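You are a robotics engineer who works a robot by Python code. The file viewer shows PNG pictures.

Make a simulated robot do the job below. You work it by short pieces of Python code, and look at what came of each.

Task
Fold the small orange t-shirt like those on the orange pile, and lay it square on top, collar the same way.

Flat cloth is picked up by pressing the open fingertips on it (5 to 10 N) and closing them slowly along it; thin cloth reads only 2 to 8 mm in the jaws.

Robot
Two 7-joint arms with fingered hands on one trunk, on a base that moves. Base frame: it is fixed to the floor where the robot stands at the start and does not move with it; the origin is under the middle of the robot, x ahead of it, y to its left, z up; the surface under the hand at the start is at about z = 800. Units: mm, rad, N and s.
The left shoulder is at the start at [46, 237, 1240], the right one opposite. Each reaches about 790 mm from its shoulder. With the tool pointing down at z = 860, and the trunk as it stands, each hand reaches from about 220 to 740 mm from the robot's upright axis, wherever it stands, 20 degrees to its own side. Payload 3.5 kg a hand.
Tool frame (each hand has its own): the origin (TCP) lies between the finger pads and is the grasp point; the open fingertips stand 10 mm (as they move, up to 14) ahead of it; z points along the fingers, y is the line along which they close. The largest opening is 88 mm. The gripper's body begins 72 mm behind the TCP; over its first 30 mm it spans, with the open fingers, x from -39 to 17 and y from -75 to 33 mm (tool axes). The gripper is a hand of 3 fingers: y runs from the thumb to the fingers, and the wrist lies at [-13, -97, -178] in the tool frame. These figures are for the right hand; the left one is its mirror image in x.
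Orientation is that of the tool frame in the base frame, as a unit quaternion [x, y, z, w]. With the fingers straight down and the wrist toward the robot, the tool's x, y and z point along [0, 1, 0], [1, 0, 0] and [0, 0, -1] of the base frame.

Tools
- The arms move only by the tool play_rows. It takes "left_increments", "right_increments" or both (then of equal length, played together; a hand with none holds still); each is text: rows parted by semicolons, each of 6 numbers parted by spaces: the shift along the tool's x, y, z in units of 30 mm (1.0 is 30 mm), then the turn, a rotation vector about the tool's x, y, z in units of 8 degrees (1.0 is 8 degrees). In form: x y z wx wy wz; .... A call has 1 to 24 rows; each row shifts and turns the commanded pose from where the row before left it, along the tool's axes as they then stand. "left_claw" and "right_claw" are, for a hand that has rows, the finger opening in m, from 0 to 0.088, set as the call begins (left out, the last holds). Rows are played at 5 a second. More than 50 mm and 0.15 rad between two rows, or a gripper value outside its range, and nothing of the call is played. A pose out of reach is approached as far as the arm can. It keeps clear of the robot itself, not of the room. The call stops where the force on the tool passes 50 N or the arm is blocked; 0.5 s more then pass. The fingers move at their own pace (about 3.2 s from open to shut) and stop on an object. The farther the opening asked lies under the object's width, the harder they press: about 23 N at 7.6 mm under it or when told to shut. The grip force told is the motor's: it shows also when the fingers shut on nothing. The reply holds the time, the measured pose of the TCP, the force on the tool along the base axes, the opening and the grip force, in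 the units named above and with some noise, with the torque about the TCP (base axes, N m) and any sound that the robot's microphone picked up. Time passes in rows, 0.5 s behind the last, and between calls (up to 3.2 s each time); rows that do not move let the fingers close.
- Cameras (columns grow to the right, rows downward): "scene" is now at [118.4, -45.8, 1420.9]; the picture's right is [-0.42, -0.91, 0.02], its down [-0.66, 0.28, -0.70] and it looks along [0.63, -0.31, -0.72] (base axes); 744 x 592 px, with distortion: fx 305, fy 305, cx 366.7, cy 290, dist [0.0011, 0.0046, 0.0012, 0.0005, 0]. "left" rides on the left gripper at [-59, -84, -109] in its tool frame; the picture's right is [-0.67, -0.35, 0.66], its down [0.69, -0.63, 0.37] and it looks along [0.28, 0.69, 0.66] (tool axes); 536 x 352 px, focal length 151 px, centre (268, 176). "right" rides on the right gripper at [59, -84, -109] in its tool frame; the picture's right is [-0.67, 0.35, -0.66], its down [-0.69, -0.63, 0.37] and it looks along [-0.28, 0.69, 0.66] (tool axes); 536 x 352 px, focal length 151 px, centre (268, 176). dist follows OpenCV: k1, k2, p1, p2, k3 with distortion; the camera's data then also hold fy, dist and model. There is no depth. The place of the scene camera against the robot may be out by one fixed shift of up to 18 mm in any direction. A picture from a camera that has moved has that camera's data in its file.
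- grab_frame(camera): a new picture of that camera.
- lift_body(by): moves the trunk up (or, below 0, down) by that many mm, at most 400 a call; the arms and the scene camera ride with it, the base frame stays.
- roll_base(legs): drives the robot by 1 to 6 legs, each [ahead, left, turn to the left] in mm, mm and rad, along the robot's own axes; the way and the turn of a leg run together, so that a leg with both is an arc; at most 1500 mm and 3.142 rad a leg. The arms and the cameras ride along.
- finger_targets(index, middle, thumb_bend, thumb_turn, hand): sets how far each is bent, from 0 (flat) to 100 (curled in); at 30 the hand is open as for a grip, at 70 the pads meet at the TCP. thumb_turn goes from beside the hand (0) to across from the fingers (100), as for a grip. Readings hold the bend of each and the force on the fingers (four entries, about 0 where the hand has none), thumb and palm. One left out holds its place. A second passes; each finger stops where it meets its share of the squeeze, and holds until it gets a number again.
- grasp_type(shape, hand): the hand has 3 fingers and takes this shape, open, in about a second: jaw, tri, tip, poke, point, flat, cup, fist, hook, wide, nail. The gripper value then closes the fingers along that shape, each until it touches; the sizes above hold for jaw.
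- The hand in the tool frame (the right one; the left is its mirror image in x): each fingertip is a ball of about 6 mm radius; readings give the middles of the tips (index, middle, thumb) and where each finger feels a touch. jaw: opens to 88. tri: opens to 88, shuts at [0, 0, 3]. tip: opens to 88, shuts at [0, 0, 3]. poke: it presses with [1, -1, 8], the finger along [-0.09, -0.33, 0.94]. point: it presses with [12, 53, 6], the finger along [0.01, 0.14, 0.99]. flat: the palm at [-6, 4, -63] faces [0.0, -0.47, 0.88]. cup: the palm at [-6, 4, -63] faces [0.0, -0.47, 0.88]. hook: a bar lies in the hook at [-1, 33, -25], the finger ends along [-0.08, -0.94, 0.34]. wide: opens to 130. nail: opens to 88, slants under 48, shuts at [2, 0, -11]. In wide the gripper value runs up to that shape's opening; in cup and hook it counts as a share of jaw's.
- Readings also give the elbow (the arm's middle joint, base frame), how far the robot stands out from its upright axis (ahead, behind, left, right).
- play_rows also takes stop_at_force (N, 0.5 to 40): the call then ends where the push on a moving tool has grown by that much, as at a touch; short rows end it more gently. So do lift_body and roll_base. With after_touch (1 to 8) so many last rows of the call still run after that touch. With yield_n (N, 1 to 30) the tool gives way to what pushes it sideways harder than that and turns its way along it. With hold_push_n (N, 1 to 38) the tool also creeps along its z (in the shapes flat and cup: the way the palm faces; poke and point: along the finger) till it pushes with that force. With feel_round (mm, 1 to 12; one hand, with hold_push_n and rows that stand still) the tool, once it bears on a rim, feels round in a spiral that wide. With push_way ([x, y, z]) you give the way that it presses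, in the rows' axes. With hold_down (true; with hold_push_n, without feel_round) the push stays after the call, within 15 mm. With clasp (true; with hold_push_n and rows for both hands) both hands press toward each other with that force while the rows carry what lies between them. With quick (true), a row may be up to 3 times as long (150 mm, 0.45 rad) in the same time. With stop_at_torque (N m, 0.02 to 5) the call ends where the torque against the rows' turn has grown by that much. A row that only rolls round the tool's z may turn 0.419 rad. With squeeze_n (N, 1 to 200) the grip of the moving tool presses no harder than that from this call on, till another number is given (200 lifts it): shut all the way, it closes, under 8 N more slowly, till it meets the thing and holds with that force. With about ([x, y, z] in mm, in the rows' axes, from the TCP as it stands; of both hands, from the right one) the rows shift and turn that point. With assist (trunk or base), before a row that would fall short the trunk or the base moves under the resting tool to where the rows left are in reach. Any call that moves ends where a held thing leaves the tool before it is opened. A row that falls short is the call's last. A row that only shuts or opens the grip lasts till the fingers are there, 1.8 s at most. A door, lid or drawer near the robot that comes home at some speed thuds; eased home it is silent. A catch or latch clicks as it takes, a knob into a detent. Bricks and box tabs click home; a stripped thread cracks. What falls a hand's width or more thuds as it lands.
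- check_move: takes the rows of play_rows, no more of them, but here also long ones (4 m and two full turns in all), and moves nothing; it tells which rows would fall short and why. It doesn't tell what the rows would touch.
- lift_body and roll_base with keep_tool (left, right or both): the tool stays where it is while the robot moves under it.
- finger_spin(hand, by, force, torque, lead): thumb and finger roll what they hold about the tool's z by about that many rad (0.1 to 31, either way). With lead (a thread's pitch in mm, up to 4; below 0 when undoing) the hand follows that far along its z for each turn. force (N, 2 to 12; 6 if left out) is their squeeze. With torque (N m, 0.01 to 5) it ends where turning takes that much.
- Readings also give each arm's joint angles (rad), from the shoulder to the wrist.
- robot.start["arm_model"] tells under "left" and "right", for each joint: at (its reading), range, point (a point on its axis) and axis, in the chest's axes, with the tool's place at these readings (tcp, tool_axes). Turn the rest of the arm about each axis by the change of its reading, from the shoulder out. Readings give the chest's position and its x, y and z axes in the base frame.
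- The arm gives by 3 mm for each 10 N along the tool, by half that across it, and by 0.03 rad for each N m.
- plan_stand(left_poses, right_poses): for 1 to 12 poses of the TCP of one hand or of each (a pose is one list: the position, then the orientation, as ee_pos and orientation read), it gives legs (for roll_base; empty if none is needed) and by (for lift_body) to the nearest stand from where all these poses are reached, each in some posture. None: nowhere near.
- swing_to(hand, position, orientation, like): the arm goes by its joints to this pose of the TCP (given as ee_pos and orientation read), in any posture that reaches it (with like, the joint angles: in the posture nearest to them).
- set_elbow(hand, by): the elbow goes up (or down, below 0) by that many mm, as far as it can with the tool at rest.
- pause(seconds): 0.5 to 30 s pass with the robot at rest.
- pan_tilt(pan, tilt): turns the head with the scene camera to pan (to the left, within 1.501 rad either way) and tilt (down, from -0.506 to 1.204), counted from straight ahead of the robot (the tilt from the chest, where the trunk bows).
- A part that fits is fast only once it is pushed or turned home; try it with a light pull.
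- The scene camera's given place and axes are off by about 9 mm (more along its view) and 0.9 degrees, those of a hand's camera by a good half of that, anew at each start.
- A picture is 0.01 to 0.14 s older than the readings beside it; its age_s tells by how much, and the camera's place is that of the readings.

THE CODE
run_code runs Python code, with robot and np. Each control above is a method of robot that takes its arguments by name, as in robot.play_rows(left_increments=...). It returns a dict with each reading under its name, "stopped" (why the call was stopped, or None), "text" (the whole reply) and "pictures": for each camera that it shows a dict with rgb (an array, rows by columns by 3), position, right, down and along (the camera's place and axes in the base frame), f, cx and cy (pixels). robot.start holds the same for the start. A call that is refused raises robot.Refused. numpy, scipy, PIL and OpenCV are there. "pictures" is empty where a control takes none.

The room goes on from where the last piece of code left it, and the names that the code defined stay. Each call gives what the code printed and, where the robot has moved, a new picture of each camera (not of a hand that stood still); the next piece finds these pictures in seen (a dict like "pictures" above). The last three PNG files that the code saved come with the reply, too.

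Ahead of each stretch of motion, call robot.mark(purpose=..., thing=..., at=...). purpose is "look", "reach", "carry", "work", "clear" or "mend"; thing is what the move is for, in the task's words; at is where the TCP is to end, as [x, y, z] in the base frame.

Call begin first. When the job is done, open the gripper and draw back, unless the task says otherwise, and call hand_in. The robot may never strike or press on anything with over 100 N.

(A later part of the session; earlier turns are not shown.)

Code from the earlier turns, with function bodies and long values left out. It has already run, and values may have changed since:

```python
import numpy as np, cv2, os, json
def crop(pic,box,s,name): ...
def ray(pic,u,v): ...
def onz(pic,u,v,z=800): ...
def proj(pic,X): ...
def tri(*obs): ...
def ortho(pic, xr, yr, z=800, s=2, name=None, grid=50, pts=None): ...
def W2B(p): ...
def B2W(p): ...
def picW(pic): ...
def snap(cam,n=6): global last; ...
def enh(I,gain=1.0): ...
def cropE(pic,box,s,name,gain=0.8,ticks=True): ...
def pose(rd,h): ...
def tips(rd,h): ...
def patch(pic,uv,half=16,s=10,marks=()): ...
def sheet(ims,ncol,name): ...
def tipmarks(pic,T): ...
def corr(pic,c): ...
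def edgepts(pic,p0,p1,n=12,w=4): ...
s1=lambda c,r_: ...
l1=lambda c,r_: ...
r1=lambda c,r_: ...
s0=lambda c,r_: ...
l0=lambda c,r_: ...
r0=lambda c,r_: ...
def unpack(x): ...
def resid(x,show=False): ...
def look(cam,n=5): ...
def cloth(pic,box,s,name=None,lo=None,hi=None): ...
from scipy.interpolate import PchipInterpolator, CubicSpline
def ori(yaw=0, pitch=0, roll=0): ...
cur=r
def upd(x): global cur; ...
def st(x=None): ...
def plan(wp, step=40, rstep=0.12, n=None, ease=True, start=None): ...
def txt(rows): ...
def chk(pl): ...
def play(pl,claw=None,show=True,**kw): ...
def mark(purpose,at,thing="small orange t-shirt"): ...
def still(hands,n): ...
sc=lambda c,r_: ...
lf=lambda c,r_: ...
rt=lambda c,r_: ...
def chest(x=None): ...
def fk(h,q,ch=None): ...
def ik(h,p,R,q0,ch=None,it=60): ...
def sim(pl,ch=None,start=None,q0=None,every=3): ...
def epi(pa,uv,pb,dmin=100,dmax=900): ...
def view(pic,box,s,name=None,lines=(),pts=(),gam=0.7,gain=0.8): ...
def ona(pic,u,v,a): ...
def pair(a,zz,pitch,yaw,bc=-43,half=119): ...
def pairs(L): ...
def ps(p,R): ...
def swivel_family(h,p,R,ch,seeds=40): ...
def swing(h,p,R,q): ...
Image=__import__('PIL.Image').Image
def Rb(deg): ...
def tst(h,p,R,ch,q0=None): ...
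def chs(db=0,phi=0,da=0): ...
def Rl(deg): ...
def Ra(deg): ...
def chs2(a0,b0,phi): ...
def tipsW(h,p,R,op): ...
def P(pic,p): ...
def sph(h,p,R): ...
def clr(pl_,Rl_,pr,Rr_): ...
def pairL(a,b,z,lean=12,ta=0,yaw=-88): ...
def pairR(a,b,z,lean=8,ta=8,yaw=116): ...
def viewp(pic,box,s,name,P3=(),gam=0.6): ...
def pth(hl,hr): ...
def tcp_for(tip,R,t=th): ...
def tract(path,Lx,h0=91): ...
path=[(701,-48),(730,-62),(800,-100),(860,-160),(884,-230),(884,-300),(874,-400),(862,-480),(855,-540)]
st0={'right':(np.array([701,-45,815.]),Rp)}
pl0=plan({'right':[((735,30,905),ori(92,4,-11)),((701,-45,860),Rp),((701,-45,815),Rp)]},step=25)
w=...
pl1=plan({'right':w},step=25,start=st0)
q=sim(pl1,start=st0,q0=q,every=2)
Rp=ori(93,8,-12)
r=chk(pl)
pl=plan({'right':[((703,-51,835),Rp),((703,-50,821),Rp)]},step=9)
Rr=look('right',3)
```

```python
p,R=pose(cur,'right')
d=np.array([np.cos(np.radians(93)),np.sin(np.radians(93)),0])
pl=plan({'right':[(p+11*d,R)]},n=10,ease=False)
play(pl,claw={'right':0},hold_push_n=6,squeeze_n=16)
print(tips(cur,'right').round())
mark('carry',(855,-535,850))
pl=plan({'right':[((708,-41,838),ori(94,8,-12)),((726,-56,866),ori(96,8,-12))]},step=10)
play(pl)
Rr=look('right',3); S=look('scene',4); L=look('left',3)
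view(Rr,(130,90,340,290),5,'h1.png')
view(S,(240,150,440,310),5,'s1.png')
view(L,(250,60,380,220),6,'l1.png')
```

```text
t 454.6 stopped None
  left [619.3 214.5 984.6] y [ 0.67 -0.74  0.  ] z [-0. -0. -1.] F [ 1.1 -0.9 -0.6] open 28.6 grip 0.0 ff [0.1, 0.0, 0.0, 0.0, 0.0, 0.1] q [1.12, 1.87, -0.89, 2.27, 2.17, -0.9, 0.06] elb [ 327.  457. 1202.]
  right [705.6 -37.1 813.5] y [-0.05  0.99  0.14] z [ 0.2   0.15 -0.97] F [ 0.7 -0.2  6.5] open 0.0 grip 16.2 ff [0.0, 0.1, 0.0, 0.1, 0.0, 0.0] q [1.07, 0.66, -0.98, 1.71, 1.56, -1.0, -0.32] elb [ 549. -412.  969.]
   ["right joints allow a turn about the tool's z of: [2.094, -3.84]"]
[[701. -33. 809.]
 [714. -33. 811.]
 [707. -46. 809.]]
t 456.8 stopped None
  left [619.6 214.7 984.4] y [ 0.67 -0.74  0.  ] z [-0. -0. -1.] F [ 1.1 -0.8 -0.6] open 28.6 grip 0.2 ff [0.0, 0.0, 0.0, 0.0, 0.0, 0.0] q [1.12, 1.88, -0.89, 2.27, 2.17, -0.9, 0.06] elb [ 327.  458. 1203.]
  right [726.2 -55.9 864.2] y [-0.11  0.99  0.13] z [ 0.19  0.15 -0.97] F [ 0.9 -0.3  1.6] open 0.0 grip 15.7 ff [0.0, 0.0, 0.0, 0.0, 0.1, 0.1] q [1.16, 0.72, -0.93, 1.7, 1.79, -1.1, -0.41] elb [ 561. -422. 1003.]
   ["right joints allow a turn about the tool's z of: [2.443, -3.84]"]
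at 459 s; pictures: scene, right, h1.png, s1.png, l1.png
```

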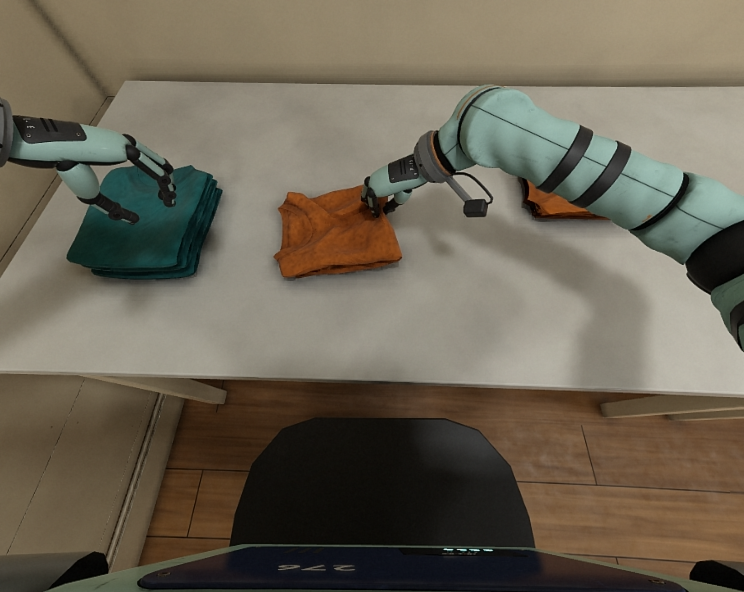

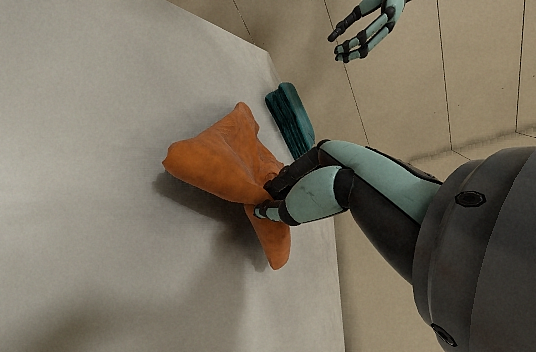

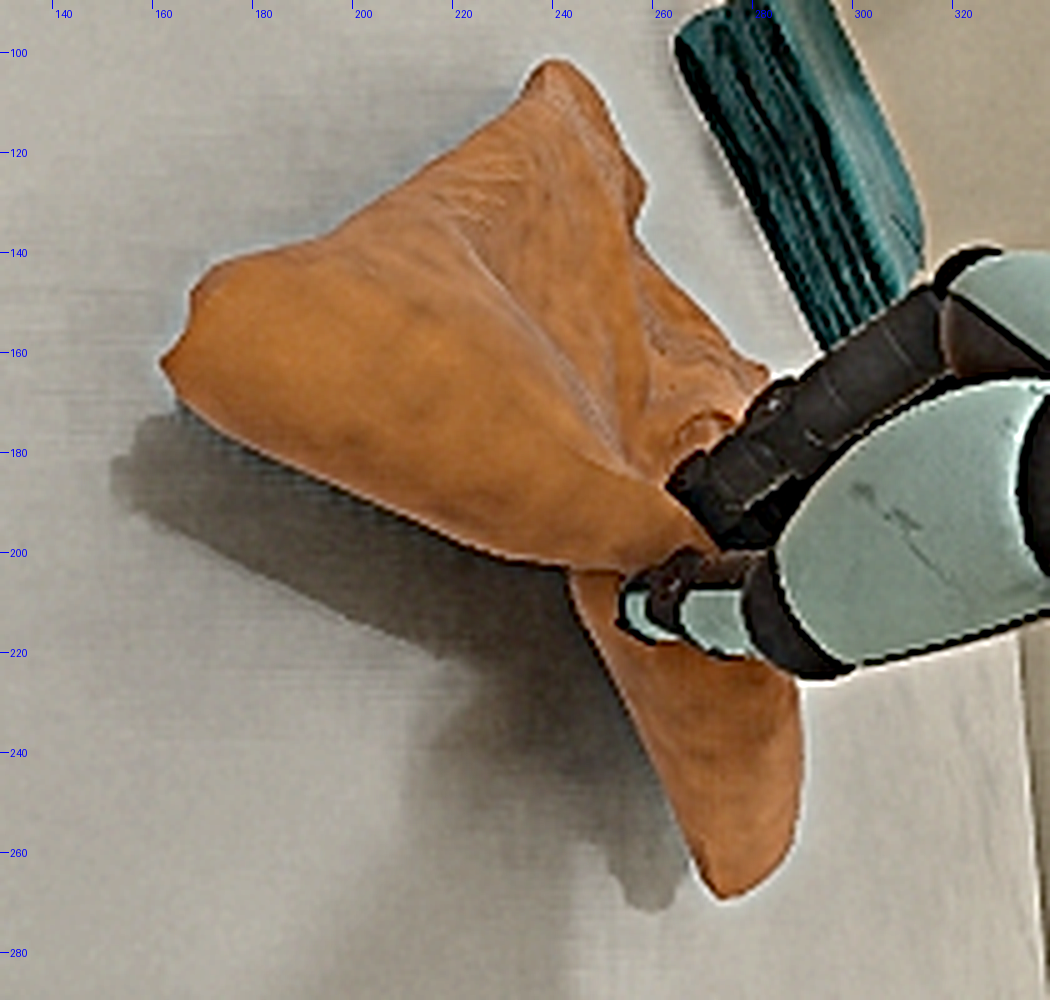

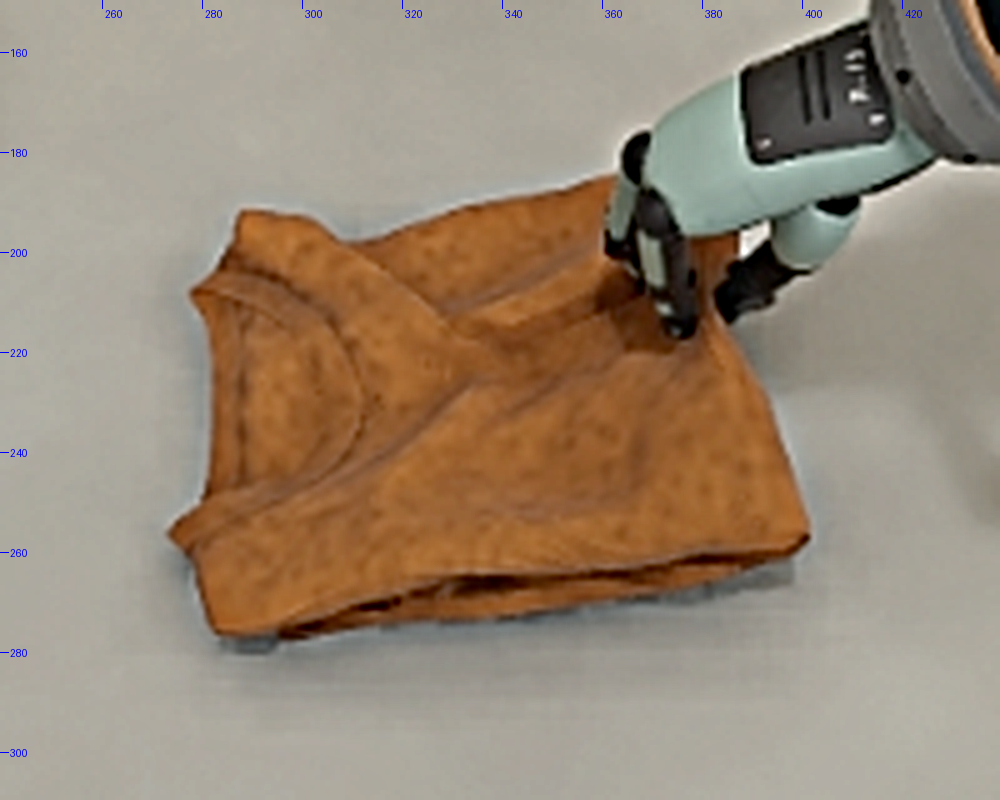

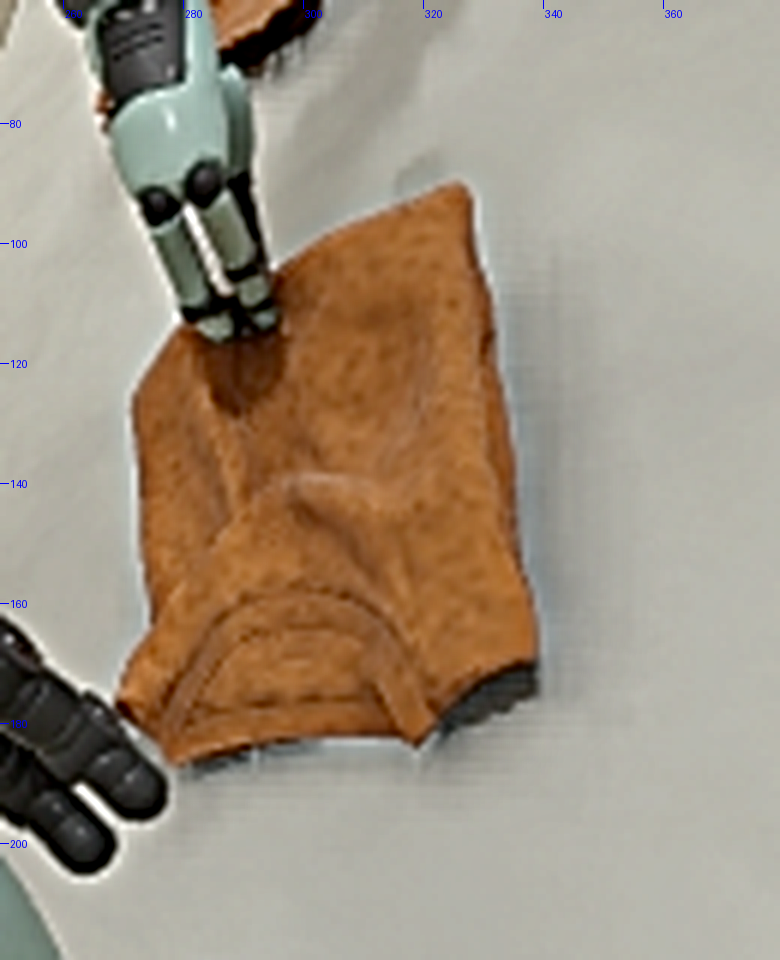

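```python
w=[((795,-97,870),ori(104,8,-14)),((852,-153,874),ori(108,8,-16)),((876,-218,878),ori(106,8,-17)),((878,-262,882),ori(103,8,-17))]
pl=plan({'right':w},step=14)
r=chk(pl); sim(pl,every=6)
if 'every row is in reach' in r['text']:
    play(pl)
    Rr=look('right',3); S=look('scene',5); L=look('left',3)
    view(Rr,(100,60,400,340),3.5,'h1.png')
    ortho(S,(650,1020),(-600,20),825,2.2,'o1.png')
    view(L,(200,20,340,180),6,'l1.png')
```

```text
21 rows: every row is in reach
right fingertips at the last pose, as now bent (base frame): [[814.0, -408.0, 876.0], [828.0, -408.0, 879.0], [819.0, -421.0, 876.0]]
right 0 [732. -59. 865.] q [ 1.16  0.72 -0.92  1.66  1.82 -1.11 -0.46] margin 0.86 elb [ 562. -419. 1002.] wr [ 722. -181. 1026.] 
right 6 [ 802. -102.  870.] q [ 1.21  0.67 -0.83  1.28  2.14 -1.33 -0.88] margin 0.72 elb [ 574. -401. 1012.] wr [ 801. -227. 1031.] 
right 12 [ 857. -162.  875.] q [ 1.3   0.62 -0.75  0.88  2.32 -1.56 -1.16] margin 0.54 elb [ 587. -382. 1030.] wr [ 858. -288. 1034.] 
right 18 [ 877. -241.  880.] q [ 1.3   0.7  -0.7   0.73  2.4  -1.66 -1.25] margin 0.47 elb [ 583. -402. 1042.] wr [ 869. -367. 1039.] 
right 20 [ 878. -262.  882.] q [ 1.29  0.73 -0.69  0.72  2.41 -1.68 -1.25] margin 0.45 elb [ 580. -412. 1043.] wr [ 866. -388. 1041.] 
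t 463.9 stopped None
  left [619.6 214.3 984.5] y [ 0.67 -0.74  0.  ] z [-0. -0. -1.] F [ 0.7 -1.3 -0.5] open 28.6 grip 0.0 ff [0.0, 0.0, 0.0, 0.0, 0.0, 0.0] q [1.12, 1.88, -0.89, 2.27, 2.17, -0.9, 0.05] elb [ 326.  458. 1203.]
  right [ 878.2 -261.1  880.7] y [-0.23  0.96  0.14] z [ 0.25  0.2  -0.95] F [0.5 0.7 1.6] open 0.0 grip 16.2 ff [0.0, 0.0, 0.1, 0.0, 0.0, 0.0] q [1.27, 0.72, -0.65, 0.75, 2.38, -1.69, -1.23] elb [ 578. -415. 1039.]
   ["right joints allow a turn about the tool's z of: [1.047, -0.175]"]
at 464 s; pictures: scene, right, h1.png, o1.png, l1.png
```

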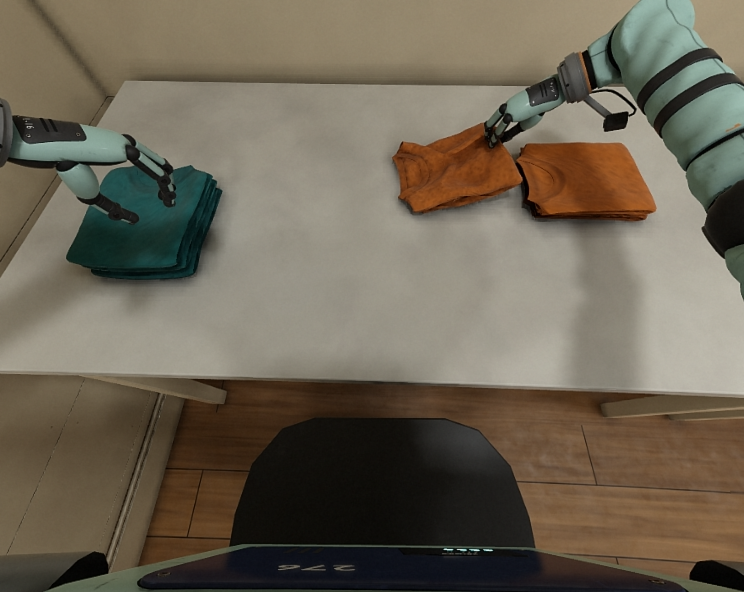

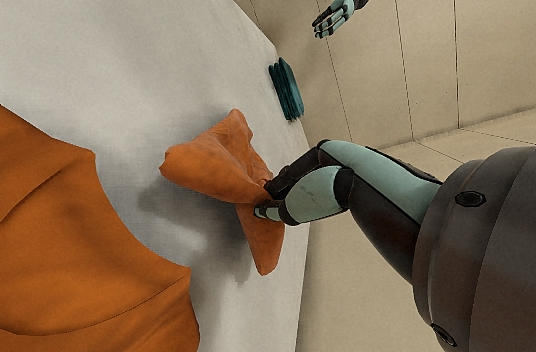

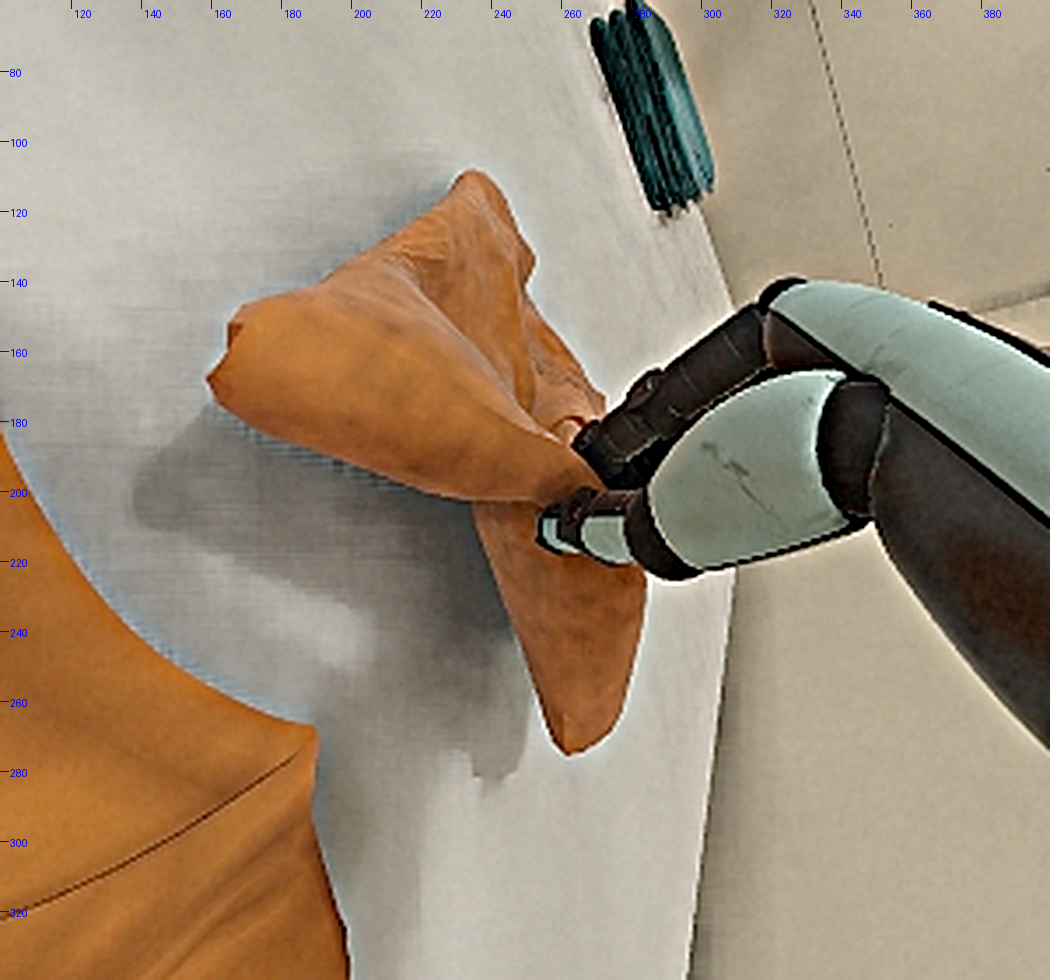

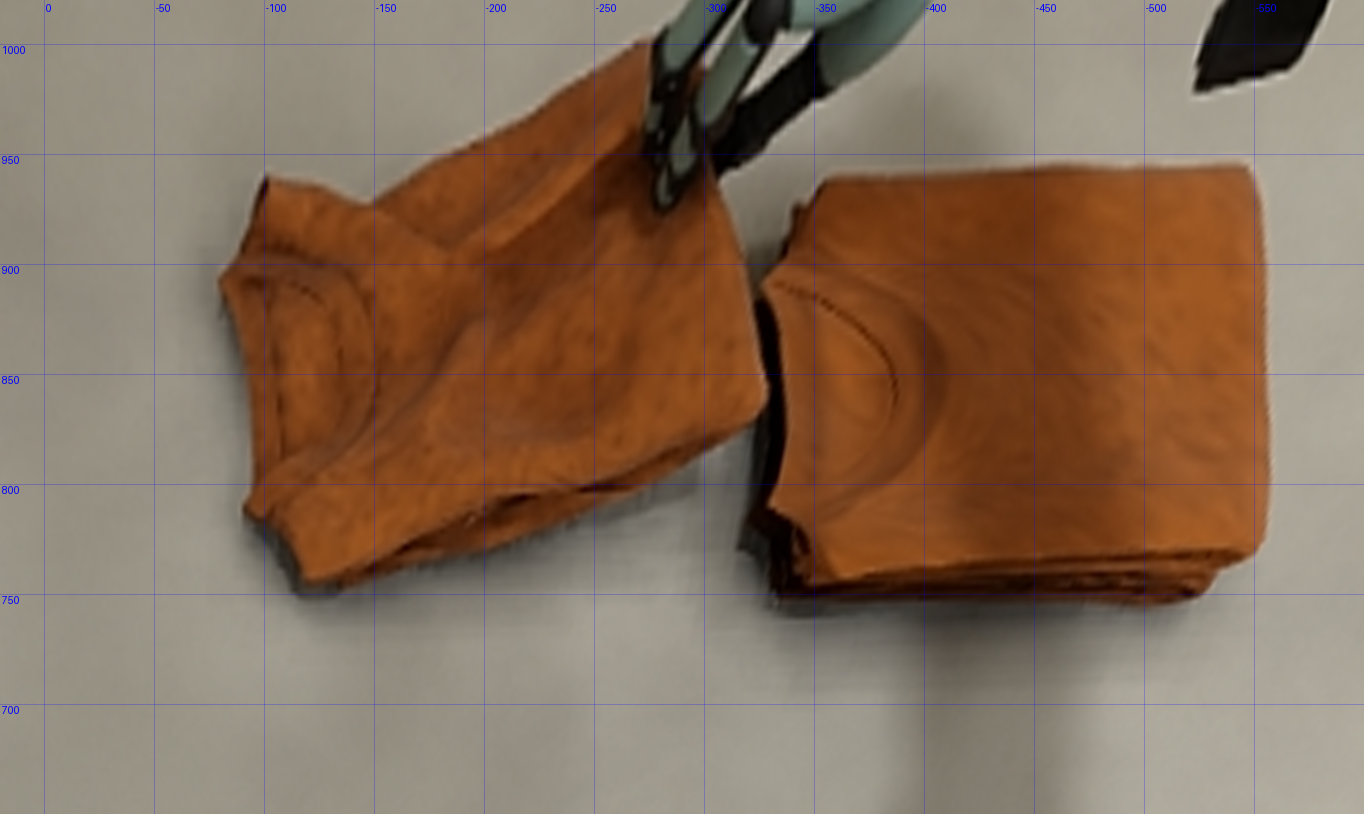

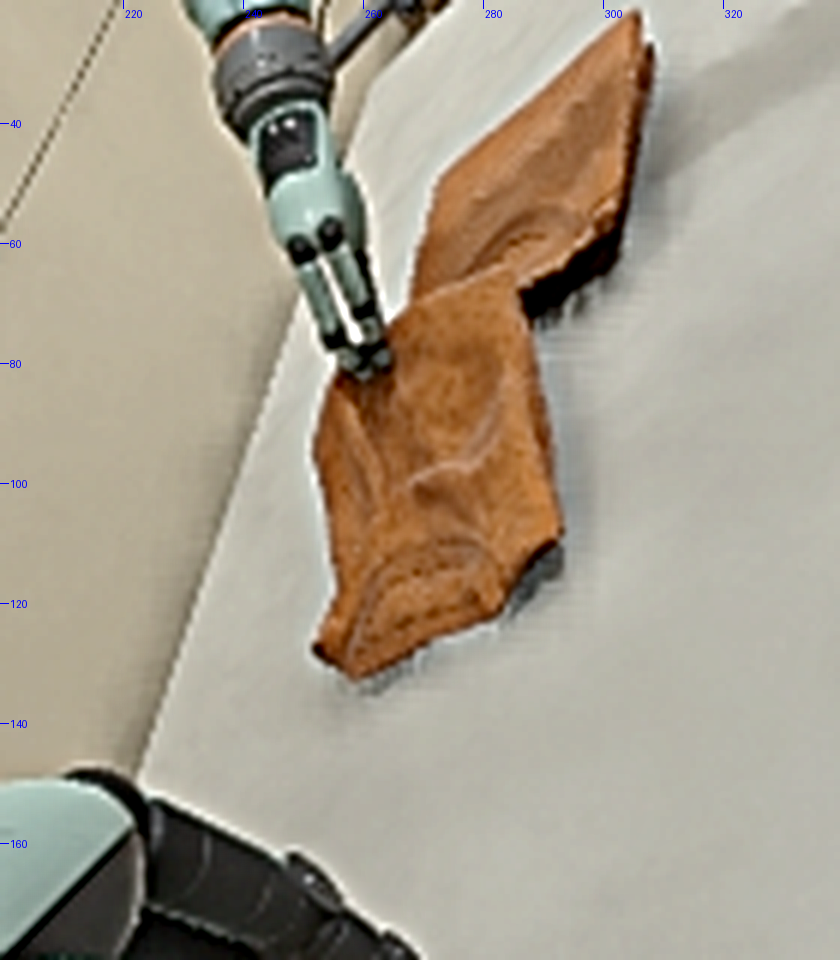

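```python
view(S,(380,110,670,235),5,'s1.png')
print('near corner',tri((S,522.5,180),(Rr,159,168),(L,284,63.5)))
print('far corner',tri((S,484,123.5),(Rr,262,275)), tri((L,251.5,93),(Rr,262,275)))
print('pile far neck',tri((S,516.5,159),(Rr,190,268)))
print('pile near neck',tri((S,528,199),(Rr,95,153)))
print('tail near neck',tri((S,398,196),(L,282,122.5)),'tail far neck',tri((S,392.5,157.5),(L,259,132.5)))
```

```text
near corner (array([ 810.6, -311.5,  851. ]), [0.9, 2.8, 2.2])
far corner (array([ 972.6, -268.4,  838.9]), [3.7, 3.7]) (array([ 965.9, -273. ,  845.5]), [4.9, 4.9])
pile far neck (array([ 886.3, -322.6,  832.7]), [1.4, 1.4])
pile near neck (array([ 788.9, -325.6,  829.3]), [3.3, 3.3])
tail near neck (array([809.2, -92.8, 803.8]), [1.1, 1.1]) tail far neck (array([906.4, -82. , 810.9]), [0.9, 0.9])
at 464 s; pictures: s1.png
```

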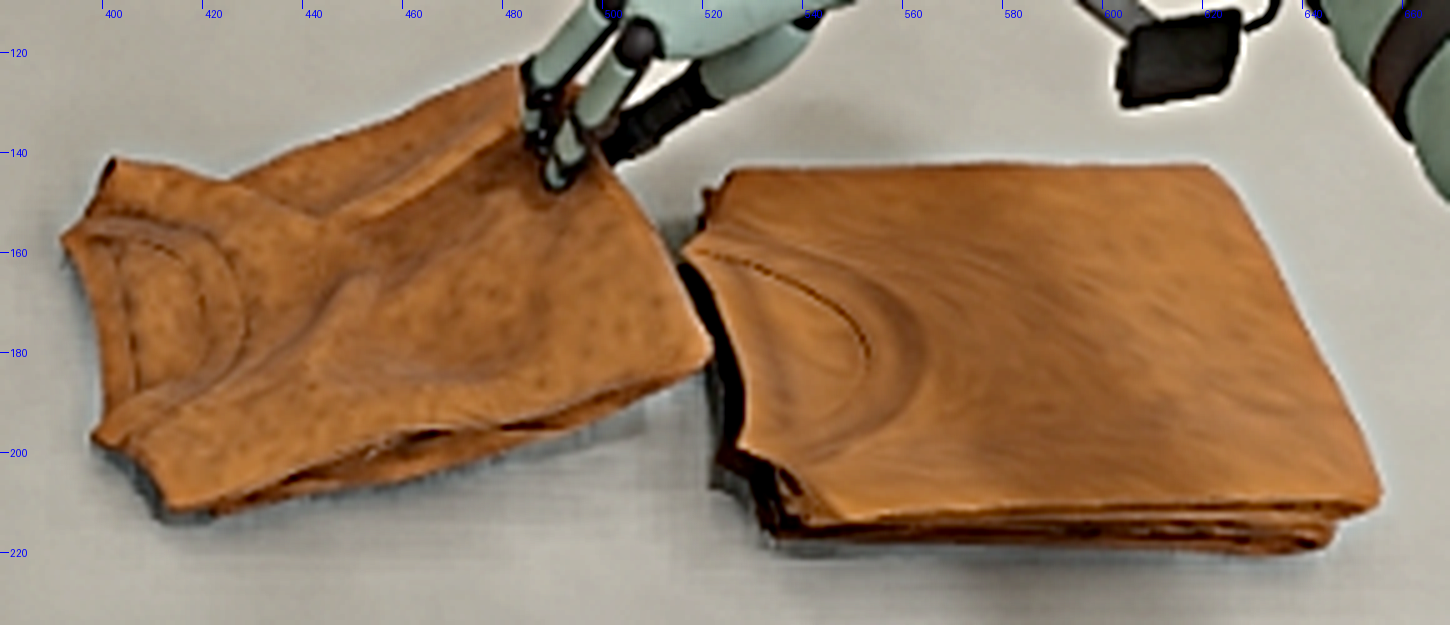

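```python
w=[((868,-277,894),ori(99,8,-16)),((850,-315,900),ori(92,8,-14))]
pl=plan({'right':w},step=11)
r=chk(pl)
if 'every row is in reach' in r['text']:
    play(pl)
    Rr=look('right',3); S=look('scene',5); L=look('left',3)
    view(Rr,(100,60,400,340),3.5,'h1.png')
    view(S,(400,100,680,235),5,'s1.png')
    view(L,(200,20,340,180),6,'l1.png')
```

```text
7 rows: every row is in reach
right fingertips at the last pose, as now bent (base frame): [[777.0, -455.0, 895.0], [791.0, -458.0, 898.0], [780.0, -469.0, 896.0]]
t 466.0 stopped None
  left [619.6 214.  984.6] y [ 0.67 -0.74  0.  ] z [-0. -0. -1.] F [ 0.9 -0.9  0.7] open 28.6 grip 0.0 ff [0.0, 0.0, 0.1, 0.0, 0.1, 0.0] q [1.12, 1.88, -0.89, 2.27, 2.17, -0.9, 0.05] elb [ 327.  458. 1203.]
  right [ 849.2 -315.4  899.9] y [-0.03  0.99  0.14] z [ 0.24  0.15 -0.96] F [1.9 1.4 1. ] open 0.0 grip 15.8 ff [0.1, 0.0, 0.0, 0.0, 0.1, 0.0] q [1.13, 0.96, -0.65, 1.08, 2.39, -1.54, -1.03] elb [ 536. -485. 1042.]
   ["right joints allow a turn about the tool's z of: [2.967, -0.873]"]
at 466 s; pictures: scene, right, h1.png, s1.png, l1.png
```

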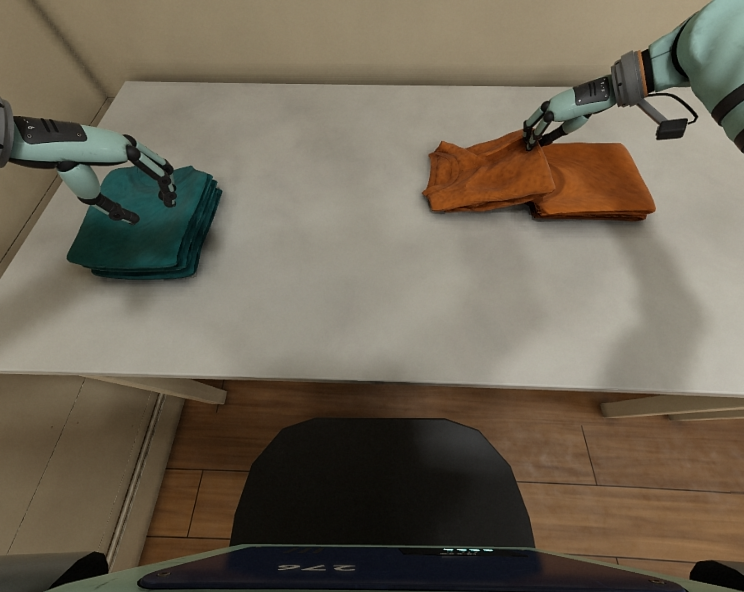

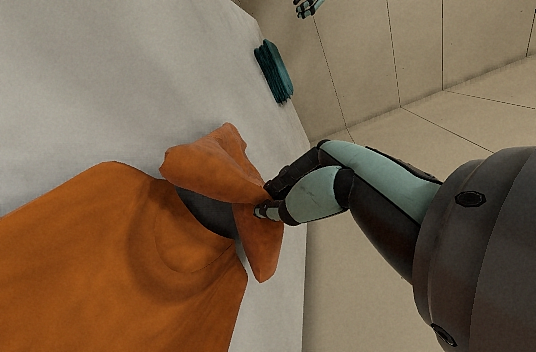

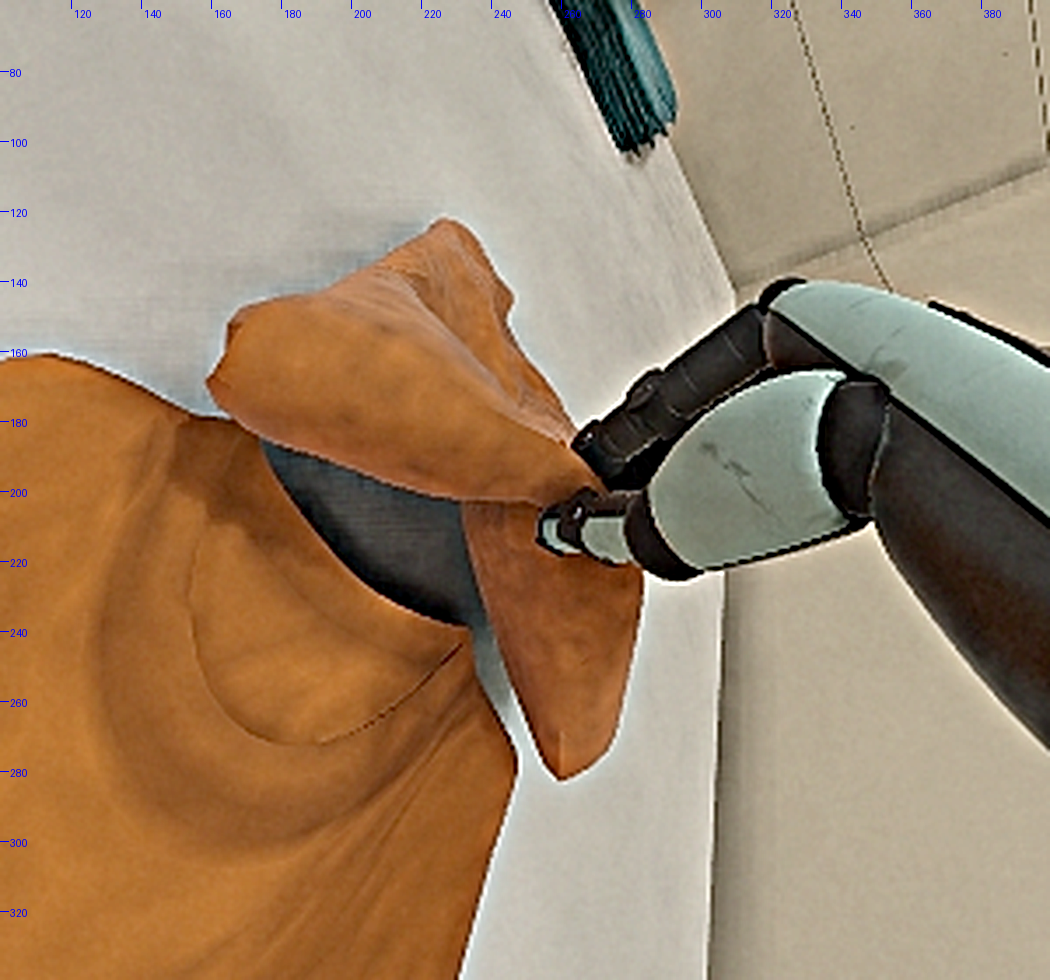

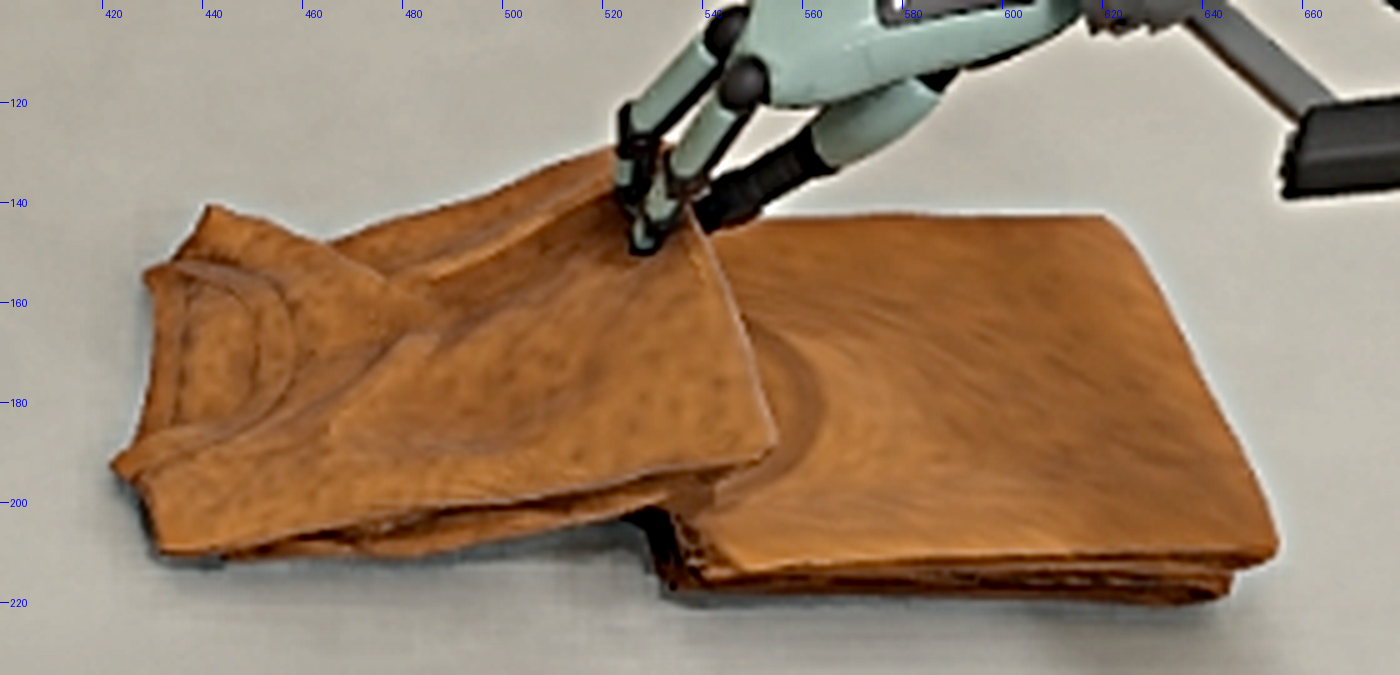

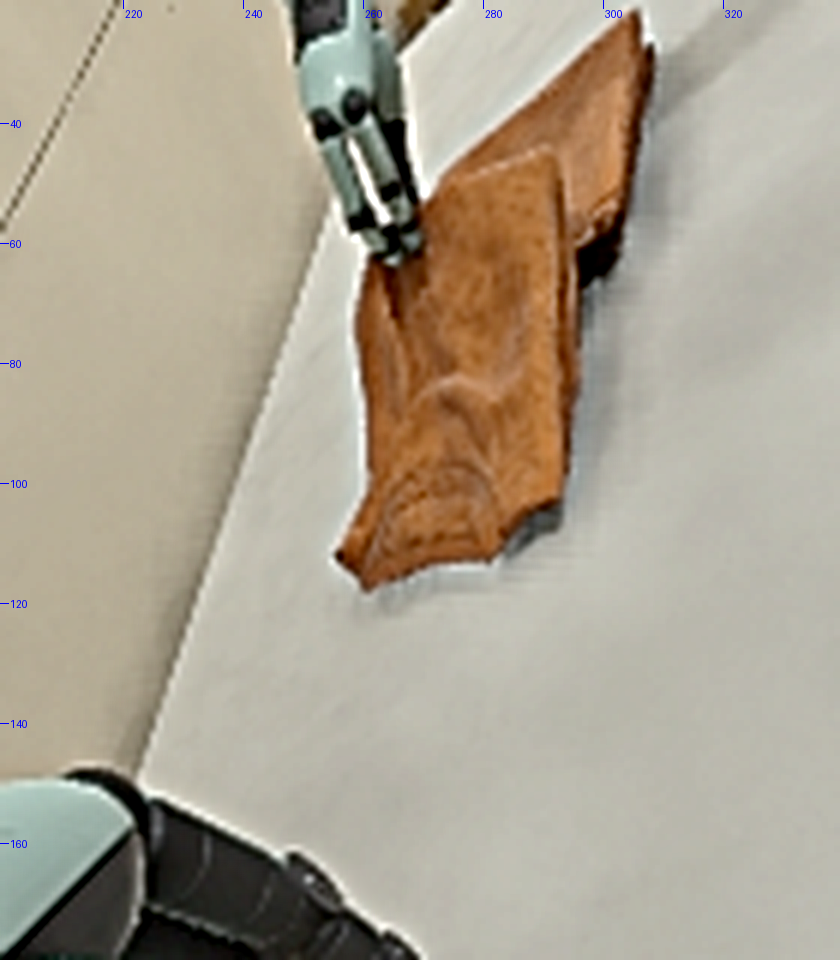

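```python
print('tail near neck',tri((S,421.5,192.5),(L,282,113)),'tail far neck',tri((S,428,154),(L,261,117.5)))
print('near sh',tri((S,431,209.5),(L,293,103.5)),'far sh',tri((S,441,140.5),(L,255.5,112)))
print('near corner',tri((S,554.5,188),(Rr,159,168),(L,291.5,44)))
for nm,u,v in [('pile near fold',655,210),('pile far fold',621,143),('pile near sh',547,213)]: print(nm,onz(S,u,v,830).round())
```

```text
tail near neck (array([ 821.6, -139.9,  801. ]), [1.8, 1.8]) tail far neck (array([ 919.7, -156.5,  809.7]), [1.5, 1.5])
near sh (array([ 777.3, -155.5,  804. ]), [1.4, 1.4]) far sh (array([ 943.1, -182. ,  824.5]), [1.1, 1.1])
near corner (array([ 772.9, -349.8,  870.5]), [1.0, 1.9, 2.4])
pile near fold [ 766. -546.  830.]
pile far fold [ 938. -542.  830.]
pile near sh [ 754. -355.  830.]
at 466 s; pictures: none, as the robot has not moved
```

```python
pl=plan({'right':[((841,-345,897),ori(98,8,-14))]},step=10)
r=chk(pl)
if 'every row is in reach' in r['text']:
    play(pl,show=False)
    upd(robot.roll_base(legs=[[-4,-125,0]])); st()
    print(cur['robot x, y, heading'])
    Rr=look('right',3); S=look('scene',5); L=look('left',3)
    view(Rr,(100,60,400,340),3.5,'h1.png')
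    view(S,(370,100,650,235),5,'s1.png')
    view(L,(200,10,340,170),6,'l1.png')
```

```text
5 rows: every row is in reach
right fingertips at the last pose, as now bent (base frame): [[764.0, -483.0, 893.0], [777.0, -485.0, 895.0], [768.0, -497.0, 893.0]]
t 469.7 stopped None
  left [620.3  90.  984.6] y [ 0.67 -0.74  0.  ] z [-0. -0. -1.] F [ 0.1 -0.5 -0.2] open 28.6 grip 0.1 ff [0.0, 0.0, 0.0, 0.1, 0.1, 0.0] q [1.12, 1.88, -0.89, 2.27, 2.17, -0.9, 0.06] elb [ 328.  334. 1203.]
  right [ 840.7 -469.5  897.1] y [-0.13  0.98  0.13] z [ 0.22  0.16 -0.96] F [ 2.2 -0.   0.4] open 0.0 grip 15.6 ff [0.1, 0.0, 0.0, 0.0, 0.0, 0.0] q [1.15, 0.97, -0.64, 0.97, 2.49, -1.72, -1.12] elb [ 537. -608. 1046.]
[176.4, -226.1, -0.152]
at 472 s; pictures: scene, right, left, h1.png, s1.png, l1.png
```

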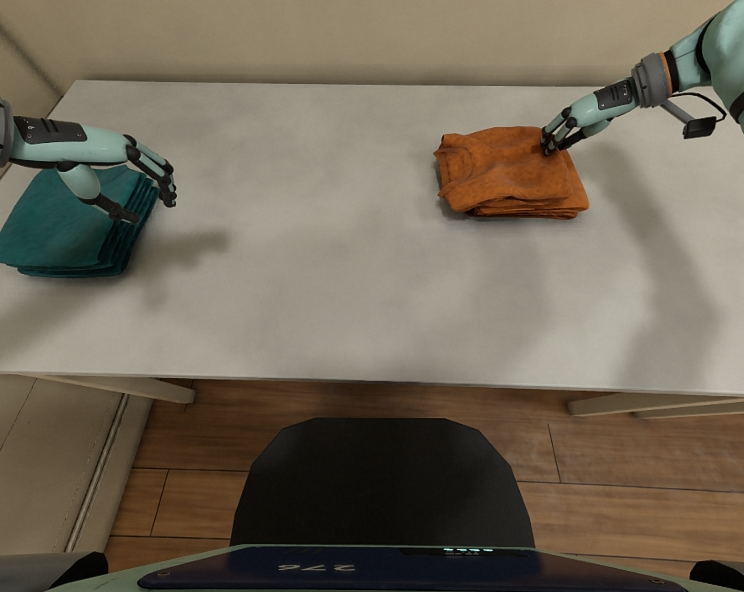

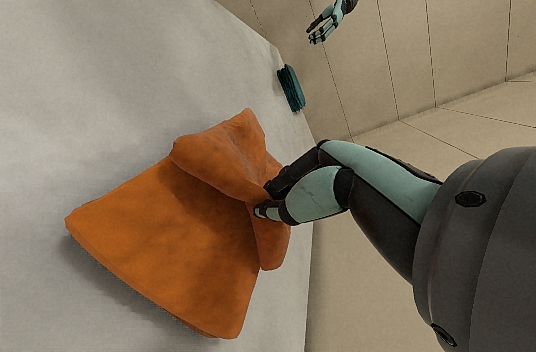

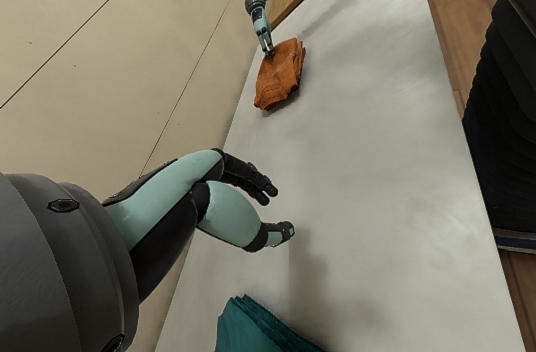

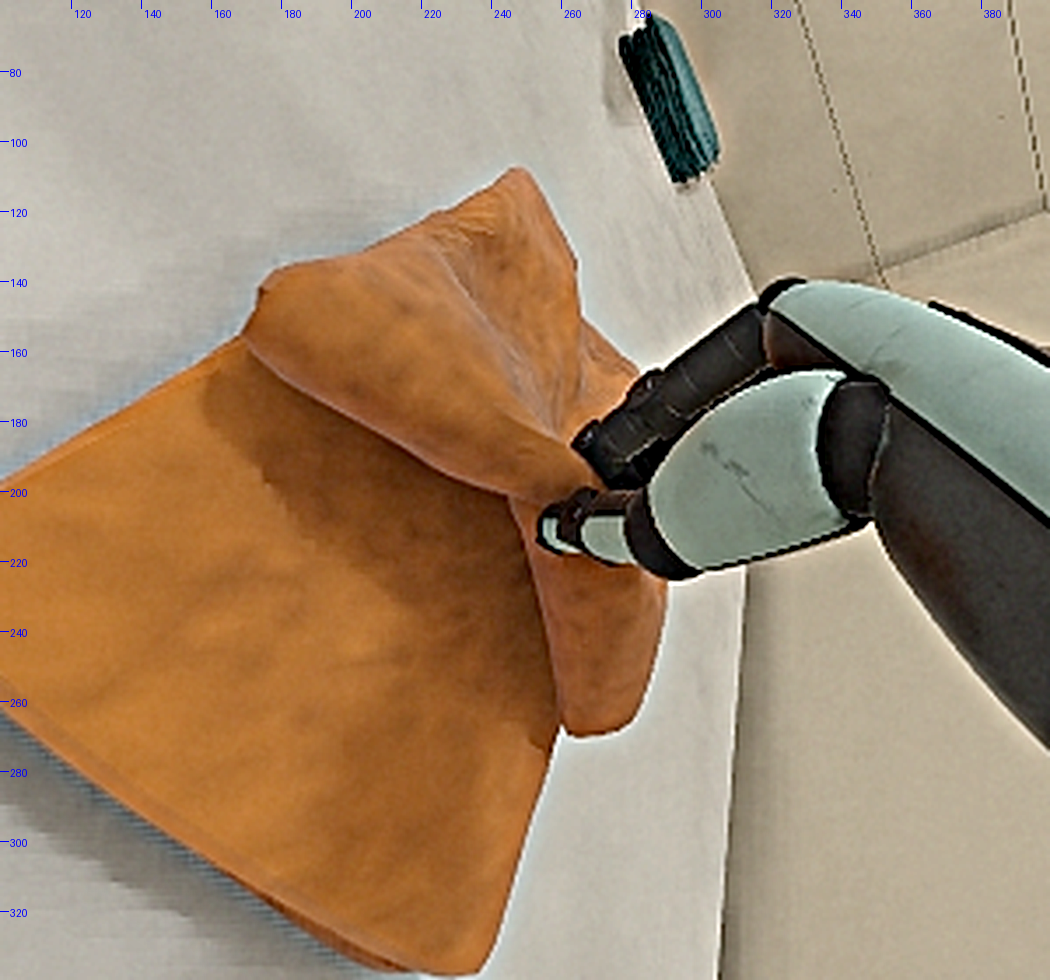

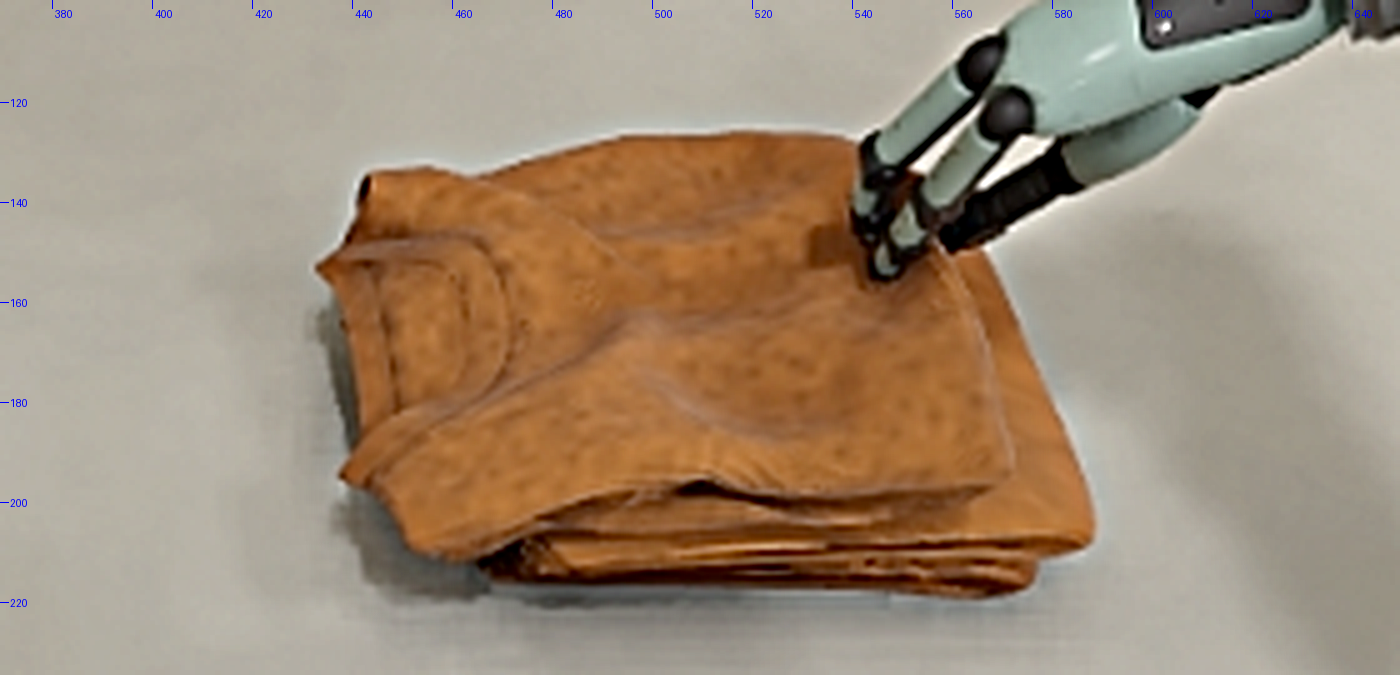

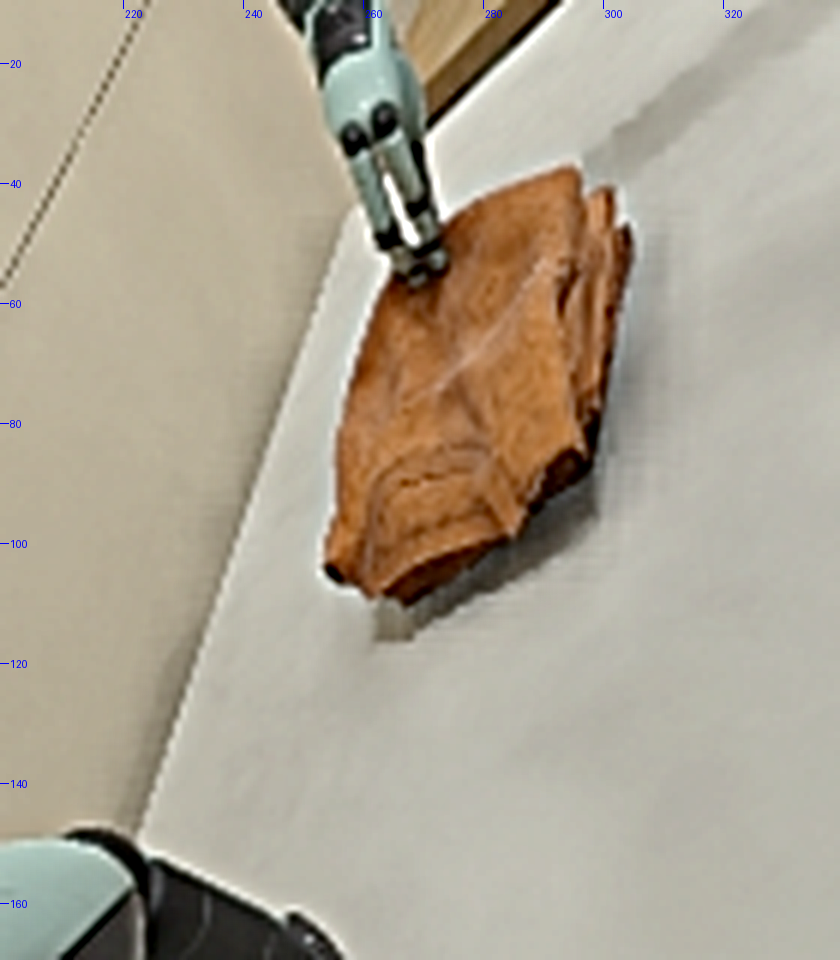

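```python
print('tail near neck',tri((S,437,194),(L,285.5,99.5)),'tail far neck',tri((S,432.5,152.5),(L,261.5,109)))
print('near sh',tri((S,452,209),(L,295,84),(Rr,247,108)),'far sh',tri((S,443,134),(L,253.5,103)))
print('near corner',tri((S,571.5,195),(Rr,169,156),(L,295,37)))
print('pile near fold',tri((S,588,207),(Rr,65,220)), onz(S,588,207,830).round(), onz(Rr,65,220,830).round())
print('pile far fold',onz(Rr,237,337,830).round(), onz(Rr,237,337,826).round())
print('pile near sh',onz(S,484,213,830).round())
a=ortho(S,(700,1000),(-600,-250),845,2.2,grid=25); b=ortho(Rr,(700,1000),(-600,-250),830,2.2,grid=25)
im=Image.new('RGB',(a.width*2,a.height)); im.paste(a,(0,0)); im.paste(b,(a.width,0)); im.save('o2.png')
```

```text
tail near neck (array([ 795.1, -287.8,  824.8]), [2.5, 2.5]) tail far neck (array([ 888.9, -282.6,  839.2]), [1.7, 1.7])
near sh (array([ 746. , -304.1,  845.7]), [2.3, 2.4, 2.0]) far sh (array([ 909.7, -299.1,  864.5]), [1.5, 1.5])
near corner (array([ 762.8, -500.9,  868.6]), [1.7, 3.3, 1.7])
pile near fold (array([ 768.7, -551.1,  833. ]), [2.0, 2.0]) [ 770. -555.  830.] [ 770. -549.  830.]
pile far fold [ 945. -538.  830.] [ 949. -537.  826.]
pile near sh [ 751. -368.  830.]
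at 472 s; pictures: o2.png
```

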